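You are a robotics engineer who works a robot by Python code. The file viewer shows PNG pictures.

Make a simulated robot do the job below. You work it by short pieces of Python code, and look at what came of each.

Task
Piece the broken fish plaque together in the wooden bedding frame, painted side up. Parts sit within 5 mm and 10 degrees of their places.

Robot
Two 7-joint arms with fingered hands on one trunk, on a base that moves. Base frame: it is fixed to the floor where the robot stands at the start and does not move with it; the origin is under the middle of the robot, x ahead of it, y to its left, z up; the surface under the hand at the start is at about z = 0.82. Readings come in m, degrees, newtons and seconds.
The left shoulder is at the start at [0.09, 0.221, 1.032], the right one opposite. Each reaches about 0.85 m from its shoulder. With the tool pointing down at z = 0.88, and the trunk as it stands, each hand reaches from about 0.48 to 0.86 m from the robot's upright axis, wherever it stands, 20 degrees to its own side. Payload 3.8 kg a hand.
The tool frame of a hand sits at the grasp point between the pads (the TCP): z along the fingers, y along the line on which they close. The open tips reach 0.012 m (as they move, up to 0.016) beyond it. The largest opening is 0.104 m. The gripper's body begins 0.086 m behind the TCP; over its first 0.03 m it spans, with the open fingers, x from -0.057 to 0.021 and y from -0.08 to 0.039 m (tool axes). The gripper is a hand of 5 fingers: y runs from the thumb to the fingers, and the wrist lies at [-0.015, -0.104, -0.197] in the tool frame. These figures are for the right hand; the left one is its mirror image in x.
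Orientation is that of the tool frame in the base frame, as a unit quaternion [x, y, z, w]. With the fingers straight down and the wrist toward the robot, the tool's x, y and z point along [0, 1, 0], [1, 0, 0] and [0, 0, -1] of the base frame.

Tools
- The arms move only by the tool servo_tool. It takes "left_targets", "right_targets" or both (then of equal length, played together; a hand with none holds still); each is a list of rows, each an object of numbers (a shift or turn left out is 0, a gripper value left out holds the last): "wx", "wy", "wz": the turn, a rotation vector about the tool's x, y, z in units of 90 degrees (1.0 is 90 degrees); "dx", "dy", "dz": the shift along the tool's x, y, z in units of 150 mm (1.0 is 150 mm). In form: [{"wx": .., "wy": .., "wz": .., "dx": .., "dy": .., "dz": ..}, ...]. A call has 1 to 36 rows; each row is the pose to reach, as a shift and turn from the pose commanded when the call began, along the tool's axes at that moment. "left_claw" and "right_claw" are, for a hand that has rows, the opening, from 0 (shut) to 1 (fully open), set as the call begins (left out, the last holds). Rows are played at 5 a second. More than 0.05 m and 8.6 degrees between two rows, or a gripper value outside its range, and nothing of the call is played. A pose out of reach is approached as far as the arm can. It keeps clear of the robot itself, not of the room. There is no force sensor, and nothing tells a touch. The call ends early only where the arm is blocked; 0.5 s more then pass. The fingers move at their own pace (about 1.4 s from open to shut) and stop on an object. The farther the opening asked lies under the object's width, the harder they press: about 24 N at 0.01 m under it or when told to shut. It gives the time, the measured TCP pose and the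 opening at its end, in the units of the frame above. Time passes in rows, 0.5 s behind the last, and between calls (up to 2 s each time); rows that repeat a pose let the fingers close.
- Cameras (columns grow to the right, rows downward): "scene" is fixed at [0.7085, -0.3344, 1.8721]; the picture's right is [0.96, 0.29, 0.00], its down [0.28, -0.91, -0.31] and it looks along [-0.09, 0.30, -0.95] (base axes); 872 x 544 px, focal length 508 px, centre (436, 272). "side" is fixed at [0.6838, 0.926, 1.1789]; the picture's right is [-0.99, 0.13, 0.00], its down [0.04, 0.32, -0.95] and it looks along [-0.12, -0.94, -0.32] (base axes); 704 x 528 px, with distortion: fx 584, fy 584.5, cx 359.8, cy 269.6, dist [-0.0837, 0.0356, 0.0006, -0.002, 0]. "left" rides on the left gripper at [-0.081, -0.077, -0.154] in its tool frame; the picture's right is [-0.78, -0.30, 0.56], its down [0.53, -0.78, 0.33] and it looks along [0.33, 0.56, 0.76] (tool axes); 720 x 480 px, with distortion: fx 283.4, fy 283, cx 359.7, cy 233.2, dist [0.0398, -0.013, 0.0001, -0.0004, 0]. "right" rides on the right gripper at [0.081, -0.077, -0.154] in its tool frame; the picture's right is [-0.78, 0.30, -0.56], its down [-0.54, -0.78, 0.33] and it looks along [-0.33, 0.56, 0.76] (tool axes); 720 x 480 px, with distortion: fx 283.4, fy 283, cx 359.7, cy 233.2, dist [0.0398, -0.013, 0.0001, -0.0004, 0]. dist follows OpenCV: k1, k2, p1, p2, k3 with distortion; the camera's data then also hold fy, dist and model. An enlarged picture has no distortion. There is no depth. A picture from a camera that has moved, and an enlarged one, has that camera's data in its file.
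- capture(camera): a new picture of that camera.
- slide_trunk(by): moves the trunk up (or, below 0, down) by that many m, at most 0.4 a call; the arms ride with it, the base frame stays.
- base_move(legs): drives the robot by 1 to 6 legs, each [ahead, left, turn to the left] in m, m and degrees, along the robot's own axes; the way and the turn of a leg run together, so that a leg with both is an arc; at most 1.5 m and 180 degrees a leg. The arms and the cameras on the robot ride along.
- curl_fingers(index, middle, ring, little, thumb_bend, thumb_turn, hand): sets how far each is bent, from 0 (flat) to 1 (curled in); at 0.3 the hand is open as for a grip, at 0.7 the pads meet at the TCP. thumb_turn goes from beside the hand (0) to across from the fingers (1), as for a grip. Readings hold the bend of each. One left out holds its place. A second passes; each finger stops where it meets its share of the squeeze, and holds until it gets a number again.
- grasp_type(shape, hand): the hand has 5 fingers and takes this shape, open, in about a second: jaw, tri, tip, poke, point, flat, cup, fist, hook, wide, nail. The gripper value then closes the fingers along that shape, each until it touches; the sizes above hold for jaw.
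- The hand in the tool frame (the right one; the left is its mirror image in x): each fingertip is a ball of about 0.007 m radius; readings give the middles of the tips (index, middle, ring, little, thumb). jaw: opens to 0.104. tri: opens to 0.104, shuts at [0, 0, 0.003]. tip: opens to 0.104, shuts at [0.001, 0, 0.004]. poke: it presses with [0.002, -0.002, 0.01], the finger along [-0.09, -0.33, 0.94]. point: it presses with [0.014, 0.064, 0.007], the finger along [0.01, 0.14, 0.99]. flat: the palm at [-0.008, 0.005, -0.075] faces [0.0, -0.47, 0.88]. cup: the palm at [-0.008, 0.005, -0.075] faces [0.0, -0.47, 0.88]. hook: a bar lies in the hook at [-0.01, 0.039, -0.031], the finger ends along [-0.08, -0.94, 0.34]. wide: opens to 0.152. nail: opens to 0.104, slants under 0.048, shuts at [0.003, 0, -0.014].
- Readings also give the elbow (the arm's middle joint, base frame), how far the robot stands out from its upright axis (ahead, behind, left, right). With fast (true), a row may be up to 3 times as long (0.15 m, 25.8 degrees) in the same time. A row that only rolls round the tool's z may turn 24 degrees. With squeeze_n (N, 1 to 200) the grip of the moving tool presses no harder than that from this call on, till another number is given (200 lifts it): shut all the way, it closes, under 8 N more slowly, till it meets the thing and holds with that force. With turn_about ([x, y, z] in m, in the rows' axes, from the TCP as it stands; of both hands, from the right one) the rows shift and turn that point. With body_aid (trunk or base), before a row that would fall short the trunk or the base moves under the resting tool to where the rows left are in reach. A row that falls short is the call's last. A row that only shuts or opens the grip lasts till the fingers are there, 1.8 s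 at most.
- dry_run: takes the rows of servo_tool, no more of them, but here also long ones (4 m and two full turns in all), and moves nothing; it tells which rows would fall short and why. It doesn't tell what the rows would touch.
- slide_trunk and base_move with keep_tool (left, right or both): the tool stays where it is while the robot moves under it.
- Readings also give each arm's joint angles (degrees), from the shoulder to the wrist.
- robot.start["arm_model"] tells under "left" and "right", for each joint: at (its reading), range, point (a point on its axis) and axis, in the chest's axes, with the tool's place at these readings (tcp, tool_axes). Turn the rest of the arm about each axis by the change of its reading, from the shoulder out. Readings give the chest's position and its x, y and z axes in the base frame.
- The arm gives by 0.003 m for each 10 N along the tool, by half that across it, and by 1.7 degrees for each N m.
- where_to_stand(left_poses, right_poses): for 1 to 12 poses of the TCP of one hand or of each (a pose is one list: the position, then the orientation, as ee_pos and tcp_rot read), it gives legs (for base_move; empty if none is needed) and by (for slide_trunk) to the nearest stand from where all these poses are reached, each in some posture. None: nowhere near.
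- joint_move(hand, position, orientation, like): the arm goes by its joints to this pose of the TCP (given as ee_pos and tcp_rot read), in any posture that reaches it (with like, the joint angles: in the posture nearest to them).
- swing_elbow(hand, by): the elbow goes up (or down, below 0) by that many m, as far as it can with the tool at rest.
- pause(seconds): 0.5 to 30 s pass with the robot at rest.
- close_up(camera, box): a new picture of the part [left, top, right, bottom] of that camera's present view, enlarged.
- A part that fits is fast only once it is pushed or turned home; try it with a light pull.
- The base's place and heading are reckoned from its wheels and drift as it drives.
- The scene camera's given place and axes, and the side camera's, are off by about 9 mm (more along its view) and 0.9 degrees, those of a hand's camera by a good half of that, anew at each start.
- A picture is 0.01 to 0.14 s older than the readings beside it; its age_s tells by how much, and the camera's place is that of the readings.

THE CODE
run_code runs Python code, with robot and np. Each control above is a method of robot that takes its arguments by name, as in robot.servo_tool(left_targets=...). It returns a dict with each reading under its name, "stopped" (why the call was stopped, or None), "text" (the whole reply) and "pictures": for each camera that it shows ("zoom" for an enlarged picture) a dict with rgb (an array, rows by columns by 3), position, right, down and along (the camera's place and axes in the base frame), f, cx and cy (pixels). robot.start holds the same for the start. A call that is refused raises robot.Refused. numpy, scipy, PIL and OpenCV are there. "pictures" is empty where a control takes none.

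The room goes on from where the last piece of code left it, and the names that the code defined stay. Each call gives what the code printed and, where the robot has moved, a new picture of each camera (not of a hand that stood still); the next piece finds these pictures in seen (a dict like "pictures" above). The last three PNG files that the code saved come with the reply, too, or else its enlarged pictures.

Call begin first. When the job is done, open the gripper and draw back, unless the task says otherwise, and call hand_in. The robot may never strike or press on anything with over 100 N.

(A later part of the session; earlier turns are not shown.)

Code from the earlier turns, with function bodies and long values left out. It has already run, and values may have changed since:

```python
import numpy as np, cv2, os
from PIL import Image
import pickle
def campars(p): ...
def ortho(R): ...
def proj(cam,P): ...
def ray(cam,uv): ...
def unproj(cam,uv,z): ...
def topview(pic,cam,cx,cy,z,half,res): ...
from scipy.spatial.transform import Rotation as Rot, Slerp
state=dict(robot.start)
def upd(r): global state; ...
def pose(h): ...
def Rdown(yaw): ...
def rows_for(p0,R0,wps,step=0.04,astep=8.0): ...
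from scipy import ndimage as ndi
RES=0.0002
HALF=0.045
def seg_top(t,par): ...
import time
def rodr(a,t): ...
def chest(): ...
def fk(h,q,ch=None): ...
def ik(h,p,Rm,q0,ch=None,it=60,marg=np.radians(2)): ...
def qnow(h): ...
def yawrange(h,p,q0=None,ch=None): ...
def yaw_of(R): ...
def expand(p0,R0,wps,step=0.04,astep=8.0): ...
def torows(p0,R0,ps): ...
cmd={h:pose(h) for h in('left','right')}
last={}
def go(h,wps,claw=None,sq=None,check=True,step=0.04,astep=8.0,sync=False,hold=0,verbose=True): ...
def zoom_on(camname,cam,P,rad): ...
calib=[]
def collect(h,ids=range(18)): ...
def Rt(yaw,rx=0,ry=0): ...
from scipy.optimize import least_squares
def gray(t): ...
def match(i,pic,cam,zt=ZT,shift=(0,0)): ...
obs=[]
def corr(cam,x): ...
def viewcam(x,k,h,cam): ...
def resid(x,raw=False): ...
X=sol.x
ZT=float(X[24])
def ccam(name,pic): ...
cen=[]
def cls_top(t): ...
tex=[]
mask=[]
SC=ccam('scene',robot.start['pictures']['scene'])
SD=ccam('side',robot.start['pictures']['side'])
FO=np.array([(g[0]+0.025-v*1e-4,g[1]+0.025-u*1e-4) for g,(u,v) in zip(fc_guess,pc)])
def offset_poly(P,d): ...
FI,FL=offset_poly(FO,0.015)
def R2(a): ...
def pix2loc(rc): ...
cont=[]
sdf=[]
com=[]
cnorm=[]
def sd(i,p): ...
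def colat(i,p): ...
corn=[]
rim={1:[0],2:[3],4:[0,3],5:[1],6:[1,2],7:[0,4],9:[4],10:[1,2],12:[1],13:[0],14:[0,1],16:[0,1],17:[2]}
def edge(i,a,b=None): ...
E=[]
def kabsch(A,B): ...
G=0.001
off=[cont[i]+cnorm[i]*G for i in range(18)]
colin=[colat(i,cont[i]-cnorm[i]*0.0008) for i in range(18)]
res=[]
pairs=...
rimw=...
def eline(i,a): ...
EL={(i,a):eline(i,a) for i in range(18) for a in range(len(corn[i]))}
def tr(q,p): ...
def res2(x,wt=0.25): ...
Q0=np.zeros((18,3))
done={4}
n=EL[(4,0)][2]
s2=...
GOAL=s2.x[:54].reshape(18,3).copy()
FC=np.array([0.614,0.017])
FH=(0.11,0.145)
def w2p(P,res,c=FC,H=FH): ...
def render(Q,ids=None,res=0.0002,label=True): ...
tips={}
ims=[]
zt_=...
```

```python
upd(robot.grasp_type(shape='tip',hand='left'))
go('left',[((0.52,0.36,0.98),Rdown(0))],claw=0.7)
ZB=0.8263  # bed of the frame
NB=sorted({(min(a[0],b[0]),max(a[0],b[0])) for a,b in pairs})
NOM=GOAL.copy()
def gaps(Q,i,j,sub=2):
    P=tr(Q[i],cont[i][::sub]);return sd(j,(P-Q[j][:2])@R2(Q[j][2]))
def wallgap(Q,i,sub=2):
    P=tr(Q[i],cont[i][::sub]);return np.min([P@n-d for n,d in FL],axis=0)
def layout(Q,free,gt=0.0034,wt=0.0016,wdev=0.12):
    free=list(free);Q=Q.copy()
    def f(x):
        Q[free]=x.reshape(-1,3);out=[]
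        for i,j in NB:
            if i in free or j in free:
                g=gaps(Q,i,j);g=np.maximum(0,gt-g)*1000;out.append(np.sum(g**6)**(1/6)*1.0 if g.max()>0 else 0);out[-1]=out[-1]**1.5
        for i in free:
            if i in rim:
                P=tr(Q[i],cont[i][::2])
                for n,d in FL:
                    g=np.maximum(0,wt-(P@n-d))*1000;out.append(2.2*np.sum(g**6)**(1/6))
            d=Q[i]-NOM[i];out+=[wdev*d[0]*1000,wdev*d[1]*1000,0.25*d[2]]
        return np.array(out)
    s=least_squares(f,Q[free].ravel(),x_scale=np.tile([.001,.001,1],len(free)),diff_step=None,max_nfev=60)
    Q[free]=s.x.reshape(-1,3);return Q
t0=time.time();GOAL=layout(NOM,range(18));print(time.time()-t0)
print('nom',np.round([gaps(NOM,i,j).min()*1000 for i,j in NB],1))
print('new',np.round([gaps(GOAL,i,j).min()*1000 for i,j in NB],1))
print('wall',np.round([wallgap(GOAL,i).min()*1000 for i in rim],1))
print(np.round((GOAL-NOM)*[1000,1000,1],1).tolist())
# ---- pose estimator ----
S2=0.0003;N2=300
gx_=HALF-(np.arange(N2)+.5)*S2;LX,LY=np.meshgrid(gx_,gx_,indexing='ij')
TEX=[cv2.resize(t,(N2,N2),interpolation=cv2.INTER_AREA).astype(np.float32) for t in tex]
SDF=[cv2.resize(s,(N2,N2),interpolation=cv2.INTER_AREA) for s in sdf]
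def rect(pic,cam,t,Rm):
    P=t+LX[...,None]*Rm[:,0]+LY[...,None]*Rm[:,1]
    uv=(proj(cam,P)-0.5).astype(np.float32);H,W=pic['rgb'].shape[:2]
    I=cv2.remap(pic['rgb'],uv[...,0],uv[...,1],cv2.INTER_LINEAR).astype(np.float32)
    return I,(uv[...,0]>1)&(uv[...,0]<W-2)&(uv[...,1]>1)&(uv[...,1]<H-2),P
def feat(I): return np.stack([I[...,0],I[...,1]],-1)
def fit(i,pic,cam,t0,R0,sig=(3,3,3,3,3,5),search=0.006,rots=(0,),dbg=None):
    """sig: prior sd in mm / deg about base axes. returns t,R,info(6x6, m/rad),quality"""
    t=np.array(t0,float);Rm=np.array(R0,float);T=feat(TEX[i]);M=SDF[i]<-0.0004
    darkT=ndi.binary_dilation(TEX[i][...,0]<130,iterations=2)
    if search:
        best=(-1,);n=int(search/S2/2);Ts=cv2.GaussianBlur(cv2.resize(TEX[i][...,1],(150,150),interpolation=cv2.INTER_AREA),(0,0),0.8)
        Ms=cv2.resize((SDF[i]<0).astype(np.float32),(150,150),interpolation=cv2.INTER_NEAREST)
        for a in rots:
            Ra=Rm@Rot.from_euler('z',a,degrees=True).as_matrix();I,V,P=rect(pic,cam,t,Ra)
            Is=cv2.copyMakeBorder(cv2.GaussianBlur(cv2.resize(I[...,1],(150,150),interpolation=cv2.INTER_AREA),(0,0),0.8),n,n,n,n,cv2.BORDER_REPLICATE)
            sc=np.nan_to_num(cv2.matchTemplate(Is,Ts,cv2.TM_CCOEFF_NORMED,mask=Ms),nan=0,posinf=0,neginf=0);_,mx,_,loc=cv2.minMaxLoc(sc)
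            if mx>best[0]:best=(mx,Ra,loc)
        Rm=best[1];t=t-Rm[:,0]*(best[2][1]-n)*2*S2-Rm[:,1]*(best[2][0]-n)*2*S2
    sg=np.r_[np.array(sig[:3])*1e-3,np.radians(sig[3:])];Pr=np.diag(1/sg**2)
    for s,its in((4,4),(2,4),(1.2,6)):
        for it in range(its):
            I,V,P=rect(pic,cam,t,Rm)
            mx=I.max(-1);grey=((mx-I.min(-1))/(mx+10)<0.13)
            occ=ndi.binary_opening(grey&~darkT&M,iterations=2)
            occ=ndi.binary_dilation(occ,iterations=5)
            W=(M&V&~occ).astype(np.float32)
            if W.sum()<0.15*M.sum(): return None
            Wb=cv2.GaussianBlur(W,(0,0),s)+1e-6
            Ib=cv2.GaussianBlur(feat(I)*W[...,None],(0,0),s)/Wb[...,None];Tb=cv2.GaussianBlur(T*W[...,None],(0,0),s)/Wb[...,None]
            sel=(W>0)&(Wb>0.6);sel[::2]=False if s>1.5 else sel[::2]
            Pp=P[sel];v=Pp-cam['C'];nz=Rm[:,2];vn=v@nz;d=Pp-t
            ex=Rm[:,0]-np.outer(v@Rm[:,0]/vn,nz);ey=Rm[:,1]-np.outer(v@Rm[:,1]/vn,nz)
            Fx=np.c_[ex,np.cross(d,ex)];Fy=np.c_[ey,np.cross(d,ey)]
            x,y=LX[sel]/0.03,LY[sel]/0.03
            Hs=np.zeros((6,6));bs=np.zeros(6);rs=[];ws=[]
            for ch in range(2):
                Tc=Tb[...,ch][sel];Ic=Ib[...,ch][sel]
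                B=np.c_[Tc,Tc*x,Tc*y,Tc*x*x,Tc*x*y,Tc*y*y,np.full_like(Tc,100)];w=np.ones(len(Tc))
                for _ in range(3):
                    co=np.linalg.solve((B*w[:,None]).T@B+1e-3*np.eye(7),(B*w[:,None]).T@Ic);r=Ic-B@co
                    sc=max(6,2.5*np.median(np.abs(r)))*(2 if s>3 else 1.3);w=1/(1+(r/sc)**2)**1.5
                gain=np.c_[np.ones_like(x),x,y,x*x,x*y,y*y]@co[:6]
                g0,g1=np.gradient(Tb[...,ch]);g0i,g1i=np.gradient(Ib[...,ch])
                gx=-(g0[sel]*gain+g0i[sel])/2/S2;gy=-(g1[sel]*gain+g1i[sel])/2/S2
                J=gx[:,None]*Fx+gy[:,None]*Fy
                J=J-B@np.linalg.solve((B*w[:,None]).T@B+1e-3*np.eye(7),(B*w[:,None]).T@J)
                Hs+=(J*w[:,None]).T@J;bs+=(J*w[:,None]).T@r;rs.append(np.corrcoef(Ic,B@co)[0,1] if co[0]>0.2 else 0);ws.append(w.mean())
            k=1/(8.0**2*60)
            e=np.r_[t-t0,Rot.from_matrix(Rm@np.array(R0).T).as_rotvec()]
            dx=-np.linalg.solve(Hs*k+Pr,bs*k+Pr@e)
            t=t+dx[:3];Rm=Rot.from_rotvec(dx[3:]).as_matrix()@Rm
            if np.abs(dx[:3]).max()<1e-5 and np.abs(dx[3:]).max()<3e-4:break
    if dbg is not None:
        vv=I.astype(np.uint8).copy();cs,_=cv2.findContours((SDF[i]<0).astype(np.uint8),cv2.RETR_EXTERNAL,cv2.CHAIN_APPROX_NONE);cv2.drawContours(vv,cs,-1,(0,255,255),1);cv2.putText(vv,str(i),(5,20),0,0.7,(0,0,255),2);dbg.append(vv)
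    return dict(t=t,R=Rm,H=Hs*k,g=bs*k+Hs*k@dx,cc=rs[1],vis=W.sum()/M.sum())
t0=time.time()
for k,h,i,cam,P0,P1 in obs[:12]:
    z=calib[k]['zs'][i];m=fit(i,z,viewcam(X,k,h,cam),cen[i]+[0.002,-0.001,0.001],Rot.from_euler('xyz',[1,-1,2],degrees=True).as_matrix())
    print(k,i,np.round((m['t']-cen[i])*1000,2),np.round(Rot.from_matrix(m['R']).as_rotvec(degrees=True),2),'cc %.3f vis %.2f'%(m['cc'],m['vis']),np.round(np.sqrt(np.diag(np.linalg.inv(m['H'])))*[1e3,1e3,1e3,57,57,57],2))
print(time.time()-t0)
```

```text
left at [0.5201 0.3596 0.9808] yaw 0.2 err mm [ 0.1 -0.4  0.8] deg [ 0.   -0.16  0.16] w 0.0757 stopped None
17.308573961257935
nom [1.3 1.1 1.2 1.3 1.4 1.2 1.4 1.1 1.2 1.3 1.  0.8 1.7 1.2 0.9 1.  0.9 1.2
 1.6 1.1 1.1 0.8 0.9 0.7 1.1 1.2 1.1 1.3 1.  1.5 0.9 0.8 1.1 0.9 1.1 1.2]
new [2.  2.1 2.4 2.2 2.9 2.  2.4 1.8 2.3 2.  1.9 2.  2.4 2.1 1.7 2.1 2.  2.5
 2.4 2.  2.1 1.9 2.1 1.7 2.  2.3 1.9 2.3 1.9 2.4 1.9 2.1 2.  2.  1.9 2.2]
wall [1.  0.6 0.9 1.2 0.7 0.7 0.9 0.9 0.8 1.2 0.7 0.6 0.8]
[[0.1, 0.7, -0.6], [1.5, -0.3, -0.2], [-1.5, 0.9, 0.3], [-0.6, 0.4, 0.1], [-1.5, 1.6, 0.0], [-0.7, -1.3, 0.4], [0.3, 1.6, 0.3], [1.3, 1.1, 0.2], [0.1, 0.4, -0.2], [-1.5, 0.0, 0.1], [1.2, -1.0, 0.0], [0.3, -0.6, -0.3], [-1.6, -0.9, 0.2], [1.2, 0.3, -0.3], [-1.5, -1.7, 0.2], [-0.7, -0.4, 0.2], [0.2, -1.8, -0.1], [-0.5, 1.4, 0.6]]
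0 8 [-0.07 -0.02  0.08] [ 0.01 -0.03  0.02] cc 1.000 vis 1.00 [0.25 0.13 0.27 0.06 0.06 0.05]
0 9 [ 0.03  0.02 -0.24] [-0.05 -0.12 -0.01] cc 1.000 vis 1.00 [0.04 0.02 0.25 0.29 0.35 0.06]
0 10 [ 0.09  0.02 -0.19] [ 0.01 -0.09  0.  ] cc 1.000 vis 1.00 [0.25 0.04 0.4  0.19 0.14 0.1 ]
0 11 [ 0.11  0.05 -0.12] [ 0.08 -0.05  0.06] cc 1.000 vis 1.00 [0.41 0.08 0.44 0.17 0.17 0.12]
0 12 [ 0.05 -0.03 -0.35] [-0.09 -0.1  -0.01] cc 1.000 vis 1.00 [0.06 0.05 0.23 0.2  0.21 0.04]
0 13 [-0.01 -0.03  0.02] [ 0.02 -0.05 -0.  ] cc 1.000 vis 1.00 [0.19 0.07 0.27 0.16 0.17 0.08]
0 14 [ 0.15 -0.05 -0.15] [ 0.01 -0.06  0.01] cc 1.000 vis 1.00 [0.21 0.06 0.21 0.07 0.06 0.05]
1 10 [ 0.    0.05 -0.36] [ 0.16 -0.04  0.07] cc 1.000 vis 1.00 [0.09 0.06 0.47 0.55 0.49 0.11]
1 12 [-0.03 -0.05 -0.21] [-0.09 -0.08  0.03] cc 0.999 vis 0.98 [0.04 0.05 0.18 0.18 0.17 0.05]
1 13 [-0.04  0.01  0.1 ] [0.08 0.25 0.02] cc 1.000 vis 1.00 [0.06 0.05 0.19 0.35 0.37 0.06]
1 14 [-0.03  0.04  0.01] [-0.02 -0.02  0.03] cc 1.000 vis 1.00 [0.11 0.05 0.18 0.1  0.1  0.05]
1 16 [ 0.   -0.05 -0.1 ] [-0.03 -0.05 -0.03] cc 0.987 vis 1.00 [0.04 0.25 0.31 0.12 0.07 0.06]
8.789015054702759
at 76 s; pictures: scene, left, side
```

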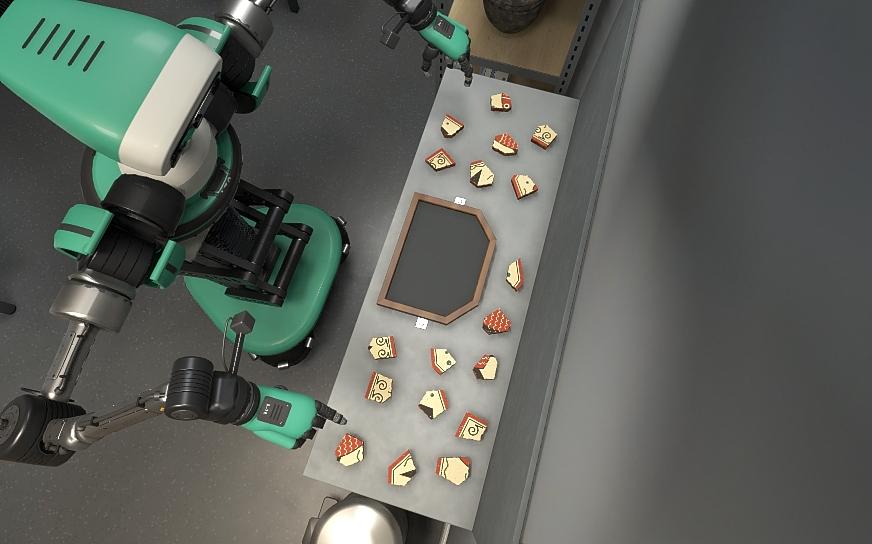

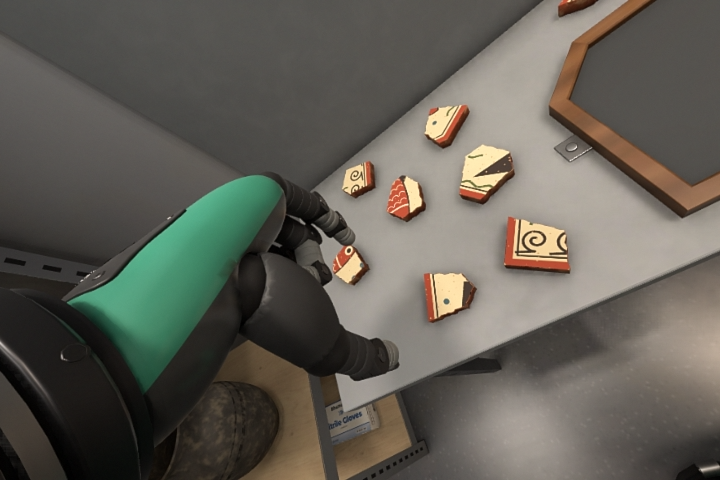

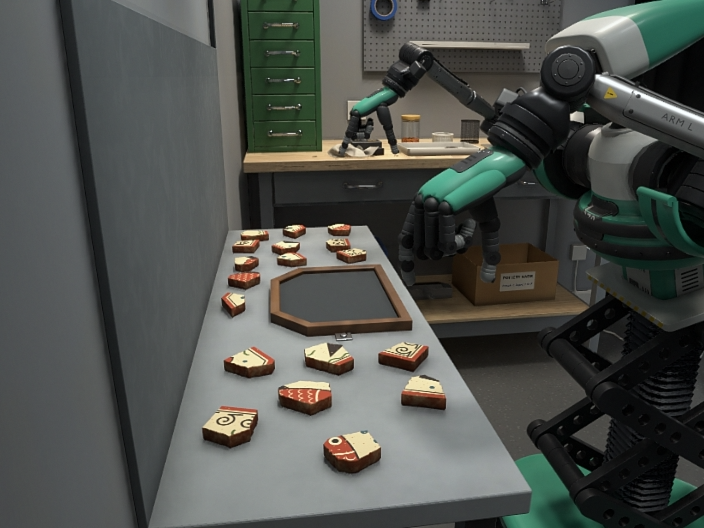

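```python
za=robot.close_up(camera='scene',box=[520,0,680,110])['pictures']['zoom']
zb=robot.close_up(camera='scene',box=[420,440,580,544])['pictures']['zoom']
zc=robot.capture(camera='side')['pictures']['side']
lc=ccam('left',robot.capture(camera='left')['pictures']['left'])
zd=zoom_on('left',lc,cen[1],0.03);ze=zoom_on('side',SD,cen[1]-[0,0,0.007],0.03)
def over(pic,cam,lines):
    v=pic['rgb'].copy()
    for a,b,col in lines:
        P=np.linspace(a,b,30);cv2.polylines(v,[np.round(proj(cam,P)).astype(np.int32)],False,col,1)
    return v
L=[((0.82,-0.5,0.82),(0.82,0.55,0.82),(0,255,0))]
Image.fromarray(np.hstack([over(za,ccam('scene',za),L),over(zb,ccam('scene',zb),L)])).save('t0.png')
Image.fromarray(np.hstack([zd['rgb'][:480],ze['rgb'][:480]])).save('t1.png')
for uv in [(578,100),(472,528)]: print(uv,np.round(unproj(SC,uv,0.82),4))
```

```text
(578, 100) [0.8125 0.5147 0.82  ]
(472, 528) [ 0.8248 -0.4755  0.82  ]
at 76 s; pictures: t0.png, t1.png
```

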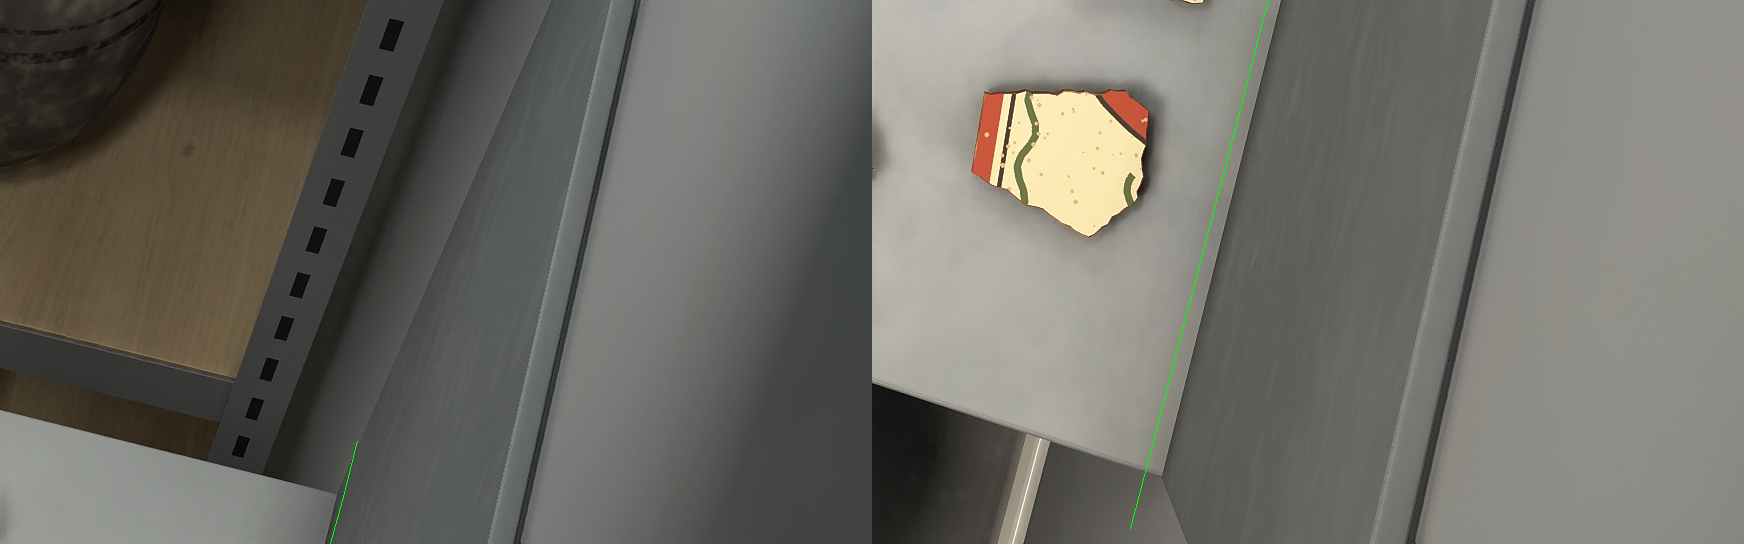

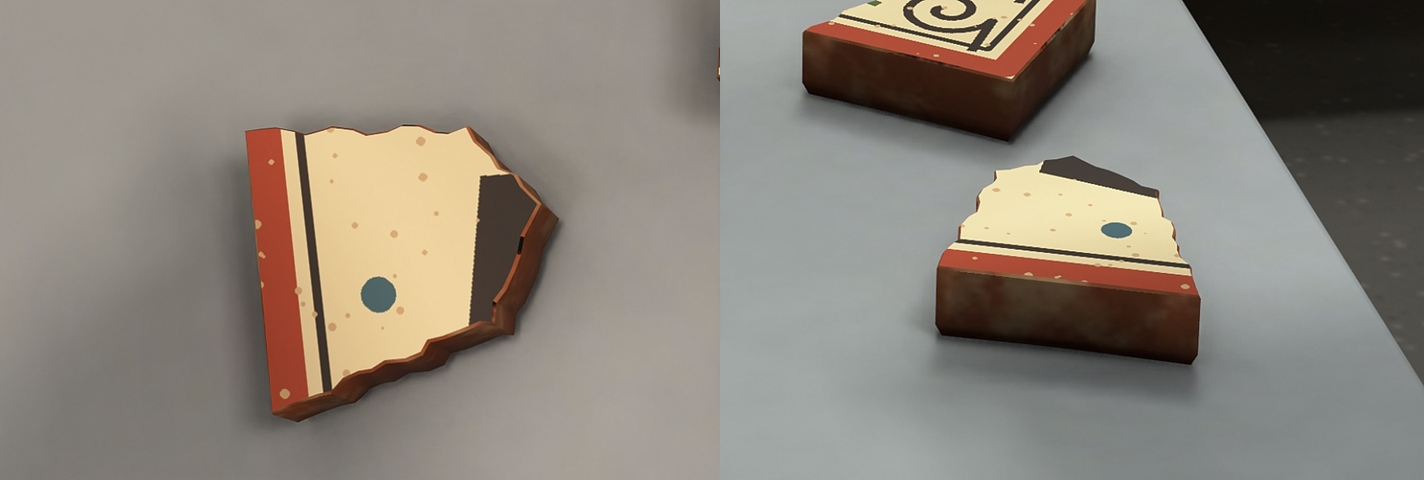

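```python
RB=0.007;CH=0.0004
def contact(i,c,u):
    s=np.arange(0.048,0.0,-0.0001);P=c+s[:,None]*u;d=sd(i,P)-RB-CH
    k=np.argmax(d<=0);p=P[k]
    e=0.0012;g=np.array([sd(i,(p+[e,0])[None])[0]-sd(i,(p-[e,0])[None])[0],sd(i,(p+[0,e])[None])[0]-sd(i,(p-[0,e])[None])[0]]);g/=np.linalg.norm(g)+1e-12
    return p,np.degrees(np.arctan2(u[0]*g[1]-u[1]*g[0],u@g))
GR={}
offs=np.arange(-0.011,0.0111,0.001)
for i in range(18):
    L=[]
    for phi in range(0,180,3):
        u=np.array([np.cos(np.radians(phi)),np.sin(np.radians(phi))]);v=np.array([-u[1],u[0]])
        A=[contact(i,com[i]+o*v,u) for o in offs];B=[contact(i,com[i]+o*v,-u) for o in offs]
        aa=np.array([a[1] for a in A]);ab=np.array([b[1] for b in B])
        for k in range(2,len(offs)-2):
            w=np.linalg.norm(A[k][0]-B[k][0])-2*RB
            ang=max(np.abs(aa[k-2:k+3]).max(),np.abs(ab[k-2:k+3]).max());am=max(abs(aa[k-2:k+3].mean()),abs(ab[k-2:k+3].mean()))
            if ang<33 and w<0.066:
                cost=0.5*ang+0.5*am+2.0*abs(offs[k])*1000+max(0,w-0.052)*500
                L.append(dict(phi=phi,a=A[k][0],b=B[k][0],w=w,ang=ang,off=offs[k],cost=cost))
                L.append(dict(phi=phi-180,a=B[k][0],b=A[k][0],w=w,ang=ang,off=offs[k],cost=cost))
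    GR[i]=sorted(L,key=lambda g:g['cost'])
POSE=np.array([[c[0],c[1],0.0] for c in cen]);placed=[]
def under(Q,i,p,marg=0.0015):
    # what a fingertip at local p would stand over at the goal
    P=tr(Q[i],p);out=[]
    if min(P@n-d for n,d in FL)<RB+marg:out.append('F')
    for j in range(18):
        if j!=i and sd(j,((P-Q[j][:2])@R2(Q[j][2]))[None])[0]<RB+marg:out.append(j)
    return out
for i in range(18):
    seen_={};s=''
    for g in GR[i]:
        if g['phi']<0:continue
        key=tuple(sorted(map(str,set(under(GOAL,i,g['a'])+under(GOAL,i,g['b'])))))
        if key not in seen_ and len(seen_)<6:
            seen_[key]=1;s+=' | %s phi%d w%.0f a%.0f o%.0f c%.0f'%(','.join(key),g['phi'],g['w']*1000,g['ang'],g['off']*1000,g['cost'])
    print(i,'d%.0f'%GOAL[i][2],s)
```

```text
0 d-173  | 3,7 phi21 w47 a12 o0 c8 | 13,6,8 phi93 w44 a12 o-1 c10 | 13,6 phi114 w41 a13 o0 c11 | 3,6,7,8 phi51 w54 a17 o0 c12 | 13,17,3,7 phi168 w56 a20 o0 c15 | 6,7,8 phi60 w52 a15 o4 c17
1 d-69  | 10,13 phi168 w43 a13 o-1 c12 | 11,8,F phi75 w50 a18 o0 c12 | 8,F phi54 w46 a18 o0 c16 | 11,F phi87 w49 a19 o0 c18 | 10,13,F phi12 w51 a16 o4 c19 | 10,13,8,F phi24 w55 a22 o-2 c20
2 d-72  | 4,9 phi165 w46 a9 o0 c7 | 3,F phi63 w50 a11 o1 c11 | 17,9,F phi111 w58 a16 o-1 c15 | 17,3,F phi90 w56 a18 o0 c20 | 3,4,9,F phi27 w62 a17 o-3 c20 | 17,4,9 phi135 w54 a19 o1 c21
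3 d-90  | 2,8 phi63 w45 a13 o0 c11 | 0,2,8,9 phi105 w54 a15 o0 c12 | 15,17 phi3 w59 a9 o-1 c13 | 0,8,9 phi111 w53 a12 o-3 c13 | 0,2,9 phi117 w51 a11 o3 c14 | 15,17,8 phi9 w58 a13 o0 c14
4 d36  | 17,F phi138 w43 a9 o0 c8 | 2,F phi48 w48 a9 o0 c8 | 17,2,F phi93 w58 a16 o3 c17
5 d146  | 11,14,16 phi51 w52 a12 o0 c7 | 11,14 phi63 w50 a14 o0 c10 | 12,14,16 phi12 w54 a9 o-2 c11 | 12,16 phi177 w56 a14 o0 c14 | 15,F phi120 w63 a12 o0 c15 | 14,15,F phi108 w65 a11 o0 c16
6 d-123  | 0,F phi39 w44 a14 o0 c9 | 17,7,F phi144 w56 a13 o1 c12 | 17,7 phi120 w49 a15 o-1 c15 | 0,17,7,F phi87 w60 a21 o0 c18 | 17,F phi150 w56 a19 o2 c23 | 0,17,F phi174 w64 a14 o-5 c24
7 d20  | 0,F phi15 w32 a14 o0 c11 | 0,6,F phi147 w46 a16 o-1 c17 | 0,13,F phi33 w37 a14 o-4 c20 | 6,F phi135 w50 a27 o-1 c29 | 13,6,F phi117 w62 a26 o3 c34 | 13,F phi42 w35 a20 o-8 c36
8 d92  | 1,11,3 phi42 w53 a11 o0 c10 | 1,3 phi57 w51 a12 o0 c10 | 0,11,3 phi12 w59 a11 o-2 c14 | 0,11,13,15 phi171 w54 a11 o3 c15 | 13,15 phi135 w44 a18 o0 c16 | 0,11,15,3 phi3 w57 a15 o1 c16
9 d152  | 12,2 phi117 w42 a12 o2 c11 | 3,F phi39 w51 a15 o0 c13 | 15,3,F phi21 w55 a13 o1 c14 | 15,2,F phi168 w61 a15 o2 c16 | 12,15,2,F phi165 w60 a18 o0 c17 | 12,2,3,F phi66 w57 a18 o0 c17
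10 d117  | 11,F phi54 w44 a9 o0 c6 | 1,16,F phi102 w52 a18 o0 c12 | 1,11,F phi9 w51 a16 o0 c15 | 1,11,16,F phi96 w52 a16 o-3 c16 | 1,16 phi126 w48 a26 o0 c21 | 11,16,F phi75 w46 a18 o3 c21
11 d-9  | 15,16,8 phi108 w49 a12 o0 c8 | 1,10,5 phi45 w51 a13 o0 c9 | 16,8 phi99 w49 a8 o2 c10 | 1,5 phi48 w52 a16 o0 c13 | 1,10,15,5 phi36 w51 a13 o2 c13 | 1,16,5 phi63 w55 a15 o-1 c14
12 d-0  | 15,F phi6 w47 a10 o0 c8 | 14,9 phi75 w53 a9 o-1 c8 | 15,5,F phi171 w50 a9 o3 c15 | 14,15,9,F phi51 w64 a18 o0 c17 | 5,9,F phi132 w62 a19 o-1 c20 | 14,5,9,F phi126 w64 a18 o2 c22
13 d-35  | 0,1,7 phi138 w51 a16 o0 c9 | 0,1 phi156 w48 a8 o1 c9 | 1,7,8 phi102 w56 a12 o2 c13 | 0,8,F phi27 w58 a18 o0 c16 | 7,8,F phi69 w57 a19 o1 c16 | 1,7 phi117 w51 a18 o0 c18
14 d102  | 12,F phi168 w47 a6 o0 c3 | 5,F phi84 w46 a15 o1 c14 | 12,5,F phi129 w59 a18 o-4 c24
15 d-115  | 3,5,8 phi27 w53 a9 o0 c7 | 3,5 phi27 w53 a9 o-1 c9 | 11,9 phi81 w52 a6 o3 c10 | 12,5,8 phi165 w53 a13 o0 c10 | 11,12,9 phi87 w54 a10 o-2 c11 | 11,3,5,9 phi51 w59 a20 o0 c17
16 d122  | 11,F phi144 w45 a8 o0 c5 | 11,5,F phi21 w52 a9 o0 c7 | 5,F phi21 w52 a9 o1 c8 | 10,5,F phi48 w58 a14 o-6 c23 | 10,11,F phi129 w49 a26 o0 c24 | 10,11,5,F phi99 w66 a21 o-6 c32
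17 d-97  | 3,F phi12 w61 a17 o0 c14 | 2,4,6 phi117 w51 a12 o-4 c15 | 2,3,F phi177 w63 a11 o0 c16 | 0,4,6 phi60 w55 a21 o0 c17 | 4,6 phi87 w44 a25 o0 c19 | 2,3,6,F phi162 w66 a19 o0 c20
at 76 s; pictures: none, as the robot has not moved
```

```python
Q0h={'left':qnow('left'),'right':qnow('right')}
def yr(h,p):
    rs=[yawrange(h,(p[0],p[1],z),Q0h[h]) for z in(0.835,0.89)]
    if None in rs:return None
    return max(r[0] for r in rs),min(r[1] for r in rs)
t0=time.time()
YP={(h,i):yr(h,cen[i]) for h in('left','right') for i in range(18)}
YG={(h,i):yr(h,GOAL[i]) for h in('left','right') for i in range(18)}
print(time.time()-t0)
def wallx(y): return 0.8215-0.007*y
def wall_clear(h,p,R,op=0.06):
    s=1 if h=='right' else -1
    kn=0.043+max(0,op-0.046)*0.25
    pts=[((0,kn,-0.035),0.010),((0,op/2+0.007,0.003),0.008),((0,-kn+0.002,-0.02),0.010),((s*0.081,-0.077,-0.154),0.035),((-s*0.015,-0.104,-0.197),0.055),((-s*0.045,0.025,-0.05),0.014),((-s*0.02,0.035,-0.06),0.014),((-s*0.04,-0.05,-0.12),0.025)]
    return min(wallx((p+R.apply(q))[1])-(p+R.apply(q))[0]-r for q,r in pts)
def wrap(a): return (a+180)%360-180
def options(i,P=None,YPi=None,marg=8):
    P=POSE[i] if P is None else P;out=[]
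    for h in('left','right'):
        rp=YP[h,i] if YPi is None else YPi[h];rg=YG[h,i]
        if rp is None or rg is None:continue
        for g in GR[i]:
            yp=wrap(g['phi']+P[2]);yg=wrap(g['phi']+GOAL[i][2])
            if not(rp[0]+marg<=yp<=rp[1]-marg and rg[0]+marg<=yg<=rg[1]-marg):continue
            if abs(yp)>125 or abs(yg)>125:continue
            c=(g['a']+g['b'])/2
            wc=wall_clear(h,np.r_[tr(P,c),0.835],Rdown(yp),g['w']+0.012)
            if wall_clear(h,np.r_[tr(GOAL[i],c),0.84],Rdown(yg),g['w']+0.012)<0.01:continue
            if 'u' not in g:g['u']=set(under(GOAL,i,g['a'])+under(GOAL,i,g['b']))
            out.append(dict(g,h=h,yp=yp,yg=yg,wc=wc,tc=g['cost']+max(0,0.006-wc)*1000+max(0,abs(yp)-90)*0.15+max(0,abs(yg)-90)*0.15))
    return sorted(out,key=lambda o:o['tc'])
OPT={i:options(i) for i in range(18)}
for i in range(18):
    seen_={};s=''
    for g in OPT[i]:
        key=tuple(sorted(map(str,g['u'])))
        if key not in seen_ and len(seen_)<5:
            seen_[key]=1;s+=' | %s %s %.0f>%.0f w%.0f wc%.0f c%.0f'%(','.join(key),g['h'][0],g['yp'],g['yg'],g['w']*1000,g['wc']*1000,g['tc'])
    print(i,YP['left',i],YP['right',i],YG['left',i],YG['right',i],s)
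```

```text
59.45594882965088
0 (-70, 130) None (-120, 105) (-55, 100)  | 13,6,8 l 93>-80 w44 wc64 c11 | 13,6 l 114>-59 w41 wc44 c15 | 6,7,8 l 63>-110 w52 wc118 c24 | 6,8 l 84>-89 w44 wc74 c25 | 13,17,6,8 l 108>-65 w43 wc42 c26
1 (-180, 145) None (-90, 60) (-65, 90)  | 10,13 l -12>-81 w43 wc226 c12 | 11,8,F l 75>6 w50 wc190 c12 | 8,F l 54>-15 w46 wc228 c16 | 11,F l 87>18 w49 wc170 c18 | 10,13,F l 12>-57 w51 wc221 c19
2 (-25, 65) None (-200, 130) (-90, 155)  | 4,9 l -15>-87 w46 wc9 c7 | 3,F l 57>-15 w50 wc3 c17 | 3,4,9,F l 27>-45 w62 wc7 c20 | 3,4,F l 36>-36 w58 wc16 c26 | 17,4,9 l -15>-87 w47 wc6 c32
3 (-75, 115) None (-150, 115) (-85, 130)  | 2,8 l 63>-27 w45 wc74 c11 | 15,17 l 3>-87 w59 wc84 c13 | 15,17,8 l 9>-81 w58 wc86 c14 | 0,2,8,9 l 105>15 w54 wc13 c14 | 0,2,8 l 87>-3 w51 wc37 c21
4 (-195, 135) (5, 100) (-200, 130) (-65, 140)  | 17,F l -42>-6 w43 wc217 c8 | 2,F l 48>84 w48 wc238 c8 | 17,2,F l -87>-51 w58 wc218 c17
5 (-115, 130) None (-125, 75) (-120, 150)  | 15,F l 120>-94 w63 wc37 c20 | 14,15,F l 108>-106 w65 wc45 c21 | 11,14,15,F l 105>-109 w66 wc48 c23 | 11,15,F l 108>-106 w65 wc47 c31 | 11,14 l -105>41 w52 wc83 c31
6 (-55, 75) None (-125, 115) (-40, 95)  | 0,F l 39>-84 w44 wc32 c9 | 0,7,F l 51>-72 w42 wc36 c31 | 0,17,F l 12>-111 w55 wc15 c36 | 0,17,3,F l 9>-114 w56 wc15 c38
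7 (-30, 15) None (-95, 85) (-35, 75)  | 0,F l 6>26 w33 wc-8 c32 | 0,6,F l -21>-1 w42 wc-11 c45
8 None (-40, 45) (-115, 90) (-80, 110)  | 0,11,13,15 r -9>83 w54 wc-1 c21 | 0,13,15 r -27>65 w50 wc1 c26 | 0,11,13 r -6>86 w54 wc-1 c26 | 0,11,15 r 0>92 w57 wc-4 c26 | 0,11,15,3 r 3>95 w57 wc-4 c26
9 (-110, 15) (-135, 195) (-175, 130) (-115, 170)  | 12,2 l -63>89 w42 wc204 c11 | 12,2,3,F r -114>38 w57 wc127 c21 | 12,3,F r -114>38 w57 wc128 c25 | 12,2,3 l -81>71 w45 wc210 c30 | 12,2,F l -81>71 w44 wc197 c30
10 None (-105, 95) (-85, 50) (-75, 95)  | 1,16,F r -78>39 w52 wc45 c12 | 1,11,16,F r -84>33 w52 wc33 c16 | 1,16 r -54>63 w48 wc89 c21 | 11,16,F r -96>21 w49 wc20 c24 | 16,F r -84>33 w51 wc38 c34
11 None (-55, 45) (-105, 70) (-95, 115)  | 10,15,16 r -33>-42 w46 wc3 c19 | 1,10,15,5 r 21>12 w49 wc2 c22 | 10,15,5 r 21>12 w49 wc2 c23 | 10,15 r -12>-21 w41 wc-1 c23 | 10,15,16,8 r -45>-54 w49 wc7 c23
12 None (-150, 155) (-165, 110) (-130, 180)  | 15,F r 6>6 w47 wc191 c8 | 14,9 r 75>75 w53 wc183 c8 | 15,5,F r -9>-9 w50 wc189 c15 | 14,15,9,F r 51>51 w64 wc184 c17 | 5,9,F r -48>-48 w62 wc206 c20
13 None (-105, 80) (-95, 75) (-55, 85)  | 0,8,F r 27>-8 w58 wc81 c16 | 7,8,F r 69>34 w57 wc69 c16 | 0,1,F r -3>-38 w54 wc74 c18 | 8,F r 54>19 w53 wc69 c22 | 0,1,8,F r 15>-20 w61 wc76 c26
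14 None (-60, 30) (-150, 80) (-130, 200)  | 12,F r -12>90 w47 wc-7 c16 | 12,5,F r -48>54 w59 wc3 c28
15 None (-155, 125) (-135, 95) (-105, 140)  | 3,5,8 r 27>-88 w53 wc209 c7 | 3,5 r 27>-88 w53 wc209 c9 | 11,9 r 81>-34 w52 wc206 c10 | 11,12,9 r 87>-28 w54 wc199 c11 | 11,3,5,9 r 51>-64 w59 wc200 c17
16 None (-115, 60) (-100, 50) (-105, 115)  | 11,F r -36>86 w45 wc109 c5 | 10,11,F r -51>71 w49 wc106 c24 | 10,5,F r -84>38 w66 wc45 c32 | 10,11,5,F r -81>41 w66 wc49 c32 | 11,5,F r -18>104 w44 wc99 c38
17 None (-65, 20) (-155, 130) (-60, 120)
at 76 s; pictures: none, as the robot has not moved
```

```python
MOUNT={}
for h in('left','right'):
    Rs=[];ts=[]
    for c in calib:
        if c['h']!=h:continue
        p,R=c['pose'];cam=campars(c['pic']);Rs.append(R.inv()*Rot.from_matrix(ortho(cam['R']).T));ts.append(R.inv().apply(cam['C']-p))
    MOUNT[h]=(np.mean(ts,0),Rot.concatenate(Rs).mean())
def tool_from_pic(h,pic):
    cam=campars(pic);R=Rot.from_matrix(ortho(cam['R']).T)*MOUNT[h][1].inv();return cam['C']-R.apply(MOUNT[h][0]),R
ZP=np.full(18,ZT)   # height of each shard's top
def P3(i,Q=None,z=None):
    Q=POSE[i] if Q is None else Q
    return np.array([Q[0],Q[1],ZP[i] if z is None else z]),Rot.from_euler('z',Q[2],degrees=True).as_matrix()
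def camnow(name):
    if name=='scene':return SC
    if name=='side':return SD
    return ccam(name,robot.capture(camera=name)['pictures'][name])
def look(name,i,t,R,cam=None,**kw):
    cam=cam or camnow(name)
    z=zoom_on(name,cam,t+R[:,:2]@com[i],0.042)
    if z is None:return None
    m=fit(i,z,ccam(name,z),t,R,**kw)
    if m is not None:m['pic']=z
    return m
def fmt(t,R,t0=None,R0=None):
    if t0 is None: return '%s rot %s'%(np.round(t*1000,1),np.round(Rot.from_matrix(R).as_euler('xyz',degrees=True),1))
    return 'd mm %s deg %s'%(np.round((t-t0)*1000,2),np.round(Rot.from_matrix(R@R0.T).as_rotvec(degrees=True),2))
DBG=[]
def show(ims=None,name='d.png',H=300,W=1800):
    global DBG
    ims=DBG if ims is None else ims
    if not ims: ims=[np.zeros((8,8,3),np.uint8)];H=8
    ims=[cv2.resize(v,(int(round(v.shape[1]*H/v.shape[0])),H),interpolation=cv2.INTER_AREA) for v in ims]
    rows=[[]]
    for v in ims:
        if sum(x.shape[1] for x in rows[-1])+v.shape[1]>W and rows[-1]:rows.append([])
        rows[-1].append(v)
    rows=[np.hstack(r) for r in rows];w=max(r.shape[1] for r in rows)
    Image.fromarray(np.vstack([np.pad(r,((0,0),(0,w-r.shape[1]),(0,0))) for r in rows])).save(name);DBG=[]
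TIPZ=0.0035
def inhand(h,i,t,R,**kw):
    """measure shard i (guess t,R in base) in the tool frame"""
    m=look(h,i,t,R,**kw)
    if m is None:return None
    p,Rt_=tool_from_pic(h,m['pic']);m['tt']=Rt_.inv().apply(m['t']-p);m['tR']=Rt_.inv().as_matrix()@m['R'];m['tool']=(p,Rt_);return m
def rel(h,dp=(0,0,0),dR=None,**kw):
    p,R=cmd[h];return go(h,[(p+np.asarray(dp),(dR*R) if dR is not None else R,kw.pop('st',0.04))],**kw)
def approach(h,i,g,depth=0.003,extra=0.012,zsafe=0.90):
    c=(g['a']+g['b'])/2;yp=wrap(g['phi']+POSE[i][2]);xy=tr(POSE[i],c);z=ZP[i]-depth+TIPZ
    cl=min(1,(g['w']+extra)/0.104)
    p,R=cmd[h];wps=[]
    if p[2]<zsafe-0.002:wps.append((np.r_[p[:2],zsafe],R))
    y0=yaw_of(R)
    if abs(yp-y0)>150:wps.append((np.r_[(p[:2]+xy)/2,zsafe],Rdown((y0+yp)/2)))
    wps+=[(np.r_[xy,zsafe],Rdown(yp)),(np.r_[xy,z+0.016],Rdown(yp),0.02)]
    go(h,wps,claw=cl,hold=1,verbose=False)
    return align_pick(h,i,g,depth)
def pick_err(h,i,g,depth):
    m=inhand(h,i,*P3(i),dbg=DBG);c=np.r_[(g['a']+g['b'])/2,0]
    p,Rt_=m['tool'];want=m['t']+m['R']@c+m['R'][:,2]*(TIPZ-depth)
    Rw=Rot.from_matrix(m['R'])*Rdown(g['phi']);er=(Rw*Rt_.inv()).as_rotvec(degrees=True)
    print(' pick: cc %.3f vis %.2f'%(m['cc'],m['vis']),'to go mm',np.round((want-p)*1000,1),'deg',np.round(er,1),'| shard',fmt(m['t'],m['R'],*P3(i)))
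    return want-p,er,m
def align_pick(h,i,g,depth):
    d,er,m=pick_err(h,i,g,depth)
    assert m['cc']>0.9 and np.hypot(d[0],d[1])<0.006 and abs(d[2]+0.016)<0.005
    rel(h,d,Rot.from_rotvec([0,0,er[2]],degrees=True),st=0.006,hold=1,verbose=False)
    d,er,m=pick_err(h,i,g,depth)
    if np.abs(d).max()>0.0006 and np.abs(d).max()<0.004 and m['cc']>0.9:
        rel(h,d,hold=1,verbose=False);d,er,m=pick_err(h,i,g,depth)
    return m
def tipoverlay(h,name='side',rad=0.05):
    p,R=pose(h);z=zoom_on(name,camnow(name),p,rad);c=ccam(name,z);v=z['rgb'].copy()
    for k in(0,4):
        P=p+R.apply(state[h+'_fingertips'][k]);uv=proj(c,P);rr=0.007*c['f']/((P-c['C'])@c['R'][2]);cv2.circle(v,(int(uv[0]),int(uv[1])),int(rr),(0,255,0),1)
    return v
cur=dict(h='right',i=12);cur['g']=[o for o in OPT[12] if o['u']=={14,9}][0];print(cur)
m=approach('right',12,cur['g'],depth=0.003)
print(state['right_fingertips'],state['right_gripper_width'],state['right_ee_pos'])
show([tipoverlay('right','side'),tipoverlay('right','right',0.06)],H=480)
```

```text
{'h': 'right', 'i': 12, 'g': {'phi': 75, 'a': array([0.00908606, 0.0318045 ]), 'b': array([-0.00830658, -0.03310572]), 'w': np.float64(0.05319999999999918), 'ang': np.float64(9.482200630439813), 'off': np.float64(-0.0009999999999999905), 'cost': np.float64(8.141760085386219), 'u': {9, 14}, 'h': 'right', 'yp': np.float64(75.0), 'yg': np.float64(74.99162795512143), 'wc': np.float64(0.18346386511735213), 'tc': np.float64(8.141760085386219)}}
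Traceback (most recent call last):
  File "code26", line 79, in <module>
    m=approach('right',12,cur['g'],depth=0.003)
  File "code26", line 58, in approach
    return align_pick(h,i,g,depth)
  File "code26", line 66, in align_pick
    d,er,m=pick_err(h,i,g,depth)
           ~~~~~~~~^^^^^^^^^^^^^
  File "code26", line 61, in pick_err
    p,Rt_=m['tool'];want=m['t']+m['R']@c+m['R'][:,2]*(TIPZ-depth)
          ~^^^^^^^^
TypeError: 'NoneType' object is not subscriptable
at 80 s; pictures: scene, right, side, 305_zoom.png
```

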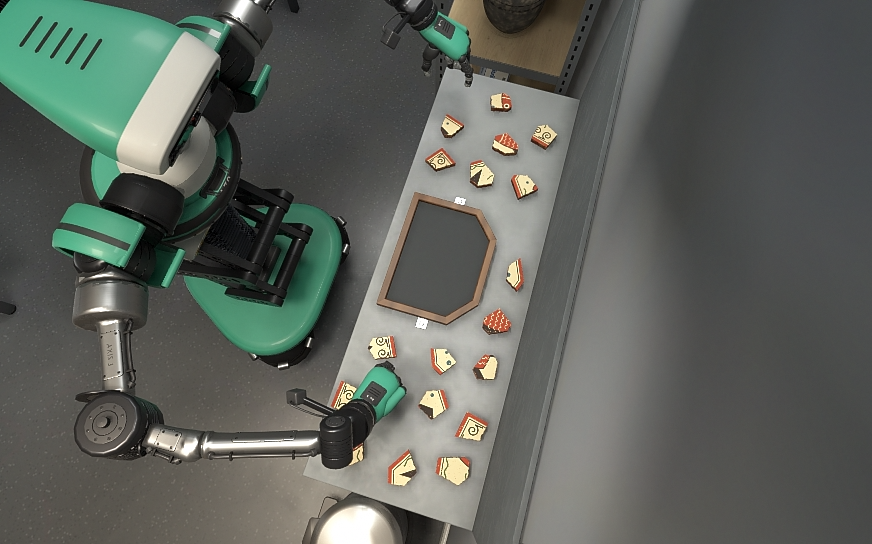

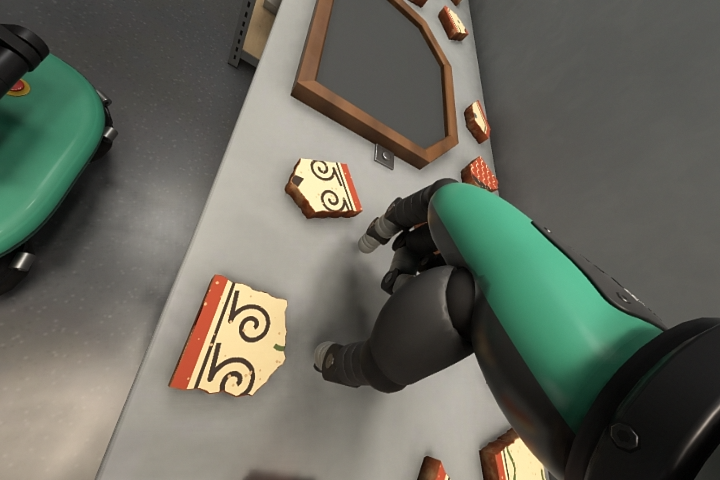

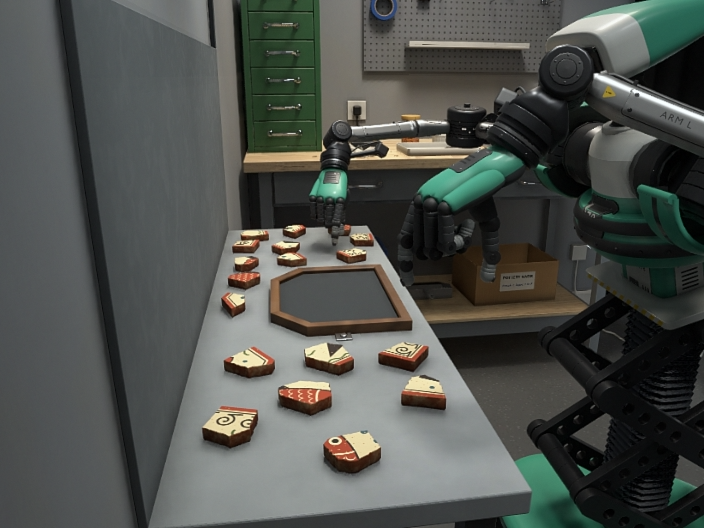

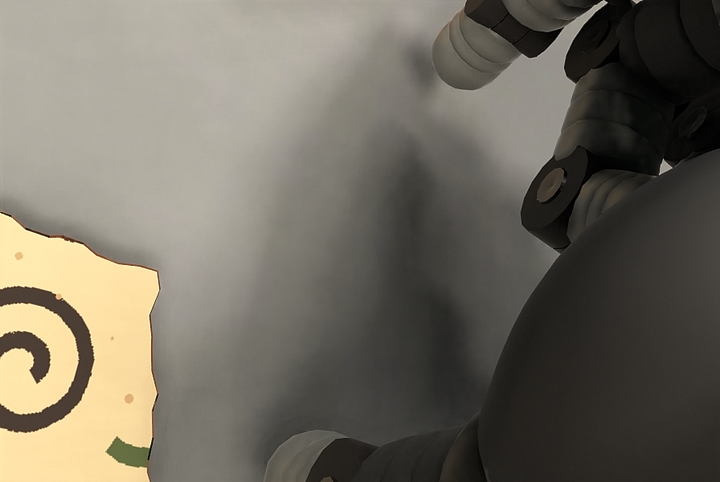

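```python
print(last['r']['text']);print(cmd['right'][0],POSE[12])
rc=camnow('right')
P=unproj(rc,(232,338),ZT);print(P)
m=look('right',12,P,np.eye(3),search=0.015,rots=range(-30,31,5),sig=(10,10,3,3,3,10),dbg=DBG);print(fmt(m['t'],m['R']),m['cc'],m['vis'])
for i in range(18):
    if i==12:continue
    mm=look('scene',i,*P3(i),sig=(3,3,0.01,0.01,0.01,5))
    print(i,None if mm is None else (fmt(mm['t'],mm['R'],*P3(i)),round(mm['cc'],3),round(mm['vis'],2)))
show([tipoverlay('right','side',0.09)]+DBG,H=480)
```

```text
time: 79.7
left_ee_pos: [0.5218, 0.3594, 0.98]
left_tcp_rot: [0.706, 0.708, 0.0, 0.0]
left_gripper_width: 0.0751
left_shape: tip
left_bend: [0.42, 0.93, 0.95, 0.96, 0.41, 1.0]
left_fingertips: [[0.0002, 0.0422, 0.0045], [0.0097, -0.005, -0.0468], [0.0252, -0.0072, -0.0548], [0.036, -0.0078, -0.0616], [-0.0007, -0.0449, 0.0021]]
left_joint angles: [135.3, 84.7, -96.5, 114.0, 83.4, -77.4, 30.2]
left_elbow: [0.1387, 0.51, 1.0626]
right_ee_pos: [0.5766, -0.2859, 0.8509]
right_tcp_rot: [0.129, 0.992, 0.0, -0.001]
right_gripper_width: 0.0686
right_shape: tip
right_bend: [0.44, 0.93, 0.95, 0.96, 0.44, 1.0]
right_fingertips: [[0.0002, 0.0404, 0.0034], [-0.0087, -0.0042, -0.047], [-0.0253, -0.0075, -0.055], [-0.0362, -0.0081, -0.0615], [0.0, -0.0399, 0.0029]]
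right_joint angles: [117.7, 62.8, -104.2, 82.2, 128.5, -68.3, -63.7]
right_elbow: [0.2472, -0.4681, 1.0642]
right joints allow a turn about the tool's z of: [220.0, -110.0]
trunk travel left (down, up): [-0.125, 0.331]
robot x, y, heading: [-0.0004, -0.0002, -0.4]
stands out: [0.644, 0.316, 0.574, 0.532]
chest position: [0.0503, -0.0002, 1.0462]
chest axes: [[0.9614, 0.0, -0.2752], [0.0, 1.0, 0.0], [0.2752, 0.0, 0.9614]]
[ 0.57600465 -0.28473755  0.85076973] [ 0.57561491 -0.28408694  0.        ]
[ 0.51652045 -0.3211555   0.83426973]
[ 520.6 -319.7  834.4] rot [ 0.1 -0.  -3.2] 0.999467834108279 1.0
0 ('d mm [ 0.06 -0.    0.  ] deg [-0. -0. -0.]', np.float64(0.999), np.float64(1.0))
1 ('d mm [0.02 0.04 0.  ] deg [ 0.   -0.   -0.02]', np.float64(0.999), np.float64(1.0))
2 ('d mm [ 0.06  0.02 -0.  ] deg [-0.    0.    0.01]', np.float64(0.999), np.float64(1.0))
3 ('d mm [ 0.08  0.07 -0.  ] deg [-0.  0. -0.]', np.float64(0.999), np.float64(1.0))
4 ('d mm [0.02 0.05 0.  ] deg [ 0. -0.  0.]', np.float64(0.999), np.float64(1.0))
5 ('d mm [0.06 0.02 0.  ] deg [ 0.    0.   -0.02]', np.float64(1.0), np.float64(1.0))
6 ('d mm [0.06 0.02 0.  ] deg [-0.  0.  0.]', np.float64(1.0), np.float64(1.0))
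7 ('d mm [ 0.08  0.04 -0.  ] deg [-0.   -0.    0.01]', np.float64(1.0), np.float64(1.0))
8 ('d mm [ 0.09 -0.01  0.  ] deg [0.   0.   0.01]', np.float64(0.999), np.float64(1.0))
9 ('d mm [ 0.08 -0.02  0.  ] deg [0.   0.   0.01]', np.float64(0.999), np.float64(1.0))
10 ('d mm [0.1  0.01 0.  ] deg [ 0.   -0.    0.02]', np.float64(0.999), np.float64(1.0))
11 ('d mm [0.08 0.01 0.  ] deg [ 0.   -0.    0.01]', np.float64(1.0), np.float64(1.0))
13 ('d mm [ 0.15 -0.08  0.  ] deg [ 0.   -0.   -0.03]', np.float64(1.0), np.float64(1.0))
14 ('d mm [ 0.1  -0.01 -0.  ] deg [-0.    0.    0.02]', np.float64(1.0), np.float64(1.0))
15 ('d mm [0.06 0.05 0.  ] deg [ 0.   -0.    0.01]', np.float64(0.85), np.float64(0.29))
16 ('d mm [ 0.09 -0.01 -0.  ] deg [ 0.    0.   -0.04]', np.float64(1.0), np.float64(1.0))
17 ('d mm [ 0.1  -0.02  0.  ] deg [ 0.    0.   -0.02]', np.float64(1.0), np.float64(1.0))
at 80 s; pictures: d.png
```

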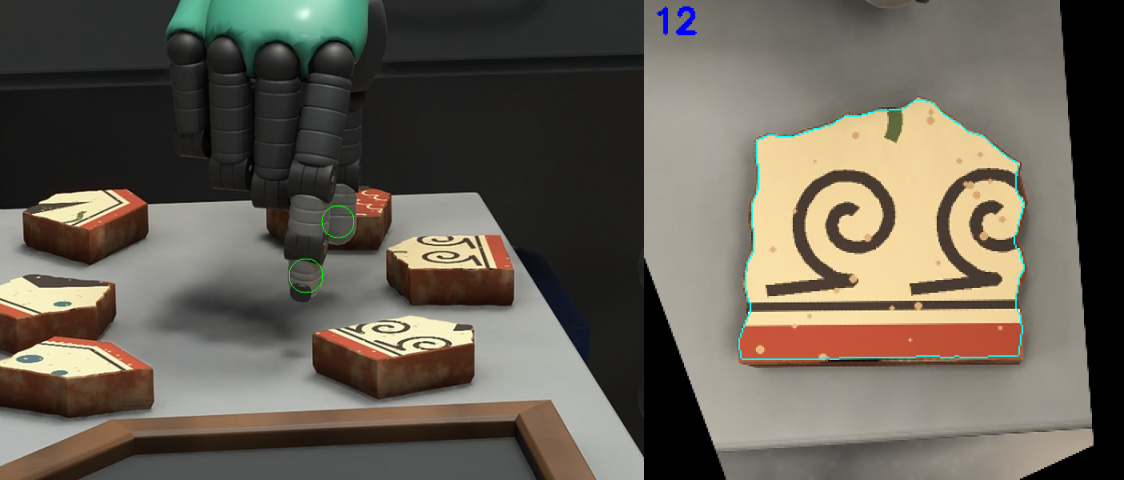

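```python
POSE[12]=[m['t'][0],m['t'][1],Rot.from_matrix(m['R']).as_euler('xyz',degrees=True)[2]]
def crop_tip(z,c,P,half=0.02):
    uv=proj(c,P);s=c['f']/((P-c['C'])@c['R'][2]);k=200/(half*s)
    M=np.array([[k,0,200-k*(uv[0]-.5)],[0,k,200-k*(uv[1]-.5)]]);v=cv2.warpAffine(z['rgb'],M,(400,400),flags=cv2.INTER_CUBIC)
    v=(255*(v/255.)**0.6).astype(np.uint8)
    cv2.circle(v,(200,200),int(0.007*s*k),(0,255,0),1);cv2.drawMarker(v,(200,200),(0,255,0),0,10);return v
ims=[]
p=np.array([0.6414,0.3599,0.9293]);R=Rdown(0.1)
for P in([0,0.0303,0.0036],[0,-0.0306,0.0031]): ims.append(crop_tip(zt_,ccam('side',zt_),p+R.apply(P)))
for h in('right','left'):
  for name in('side',h):
    cam=camnow(name)
    for k in(0,4):
        p,R=pose(h);P=p+R.apply(state[h+'_fingertips'][k]);z=zoom_on(name,cam,P,0.02);ims.append(crop_tip(z,ccam(name,z),P))
show(ims,H=400,W=1600)
```

```text
at 80 s; pictures: d.png
```

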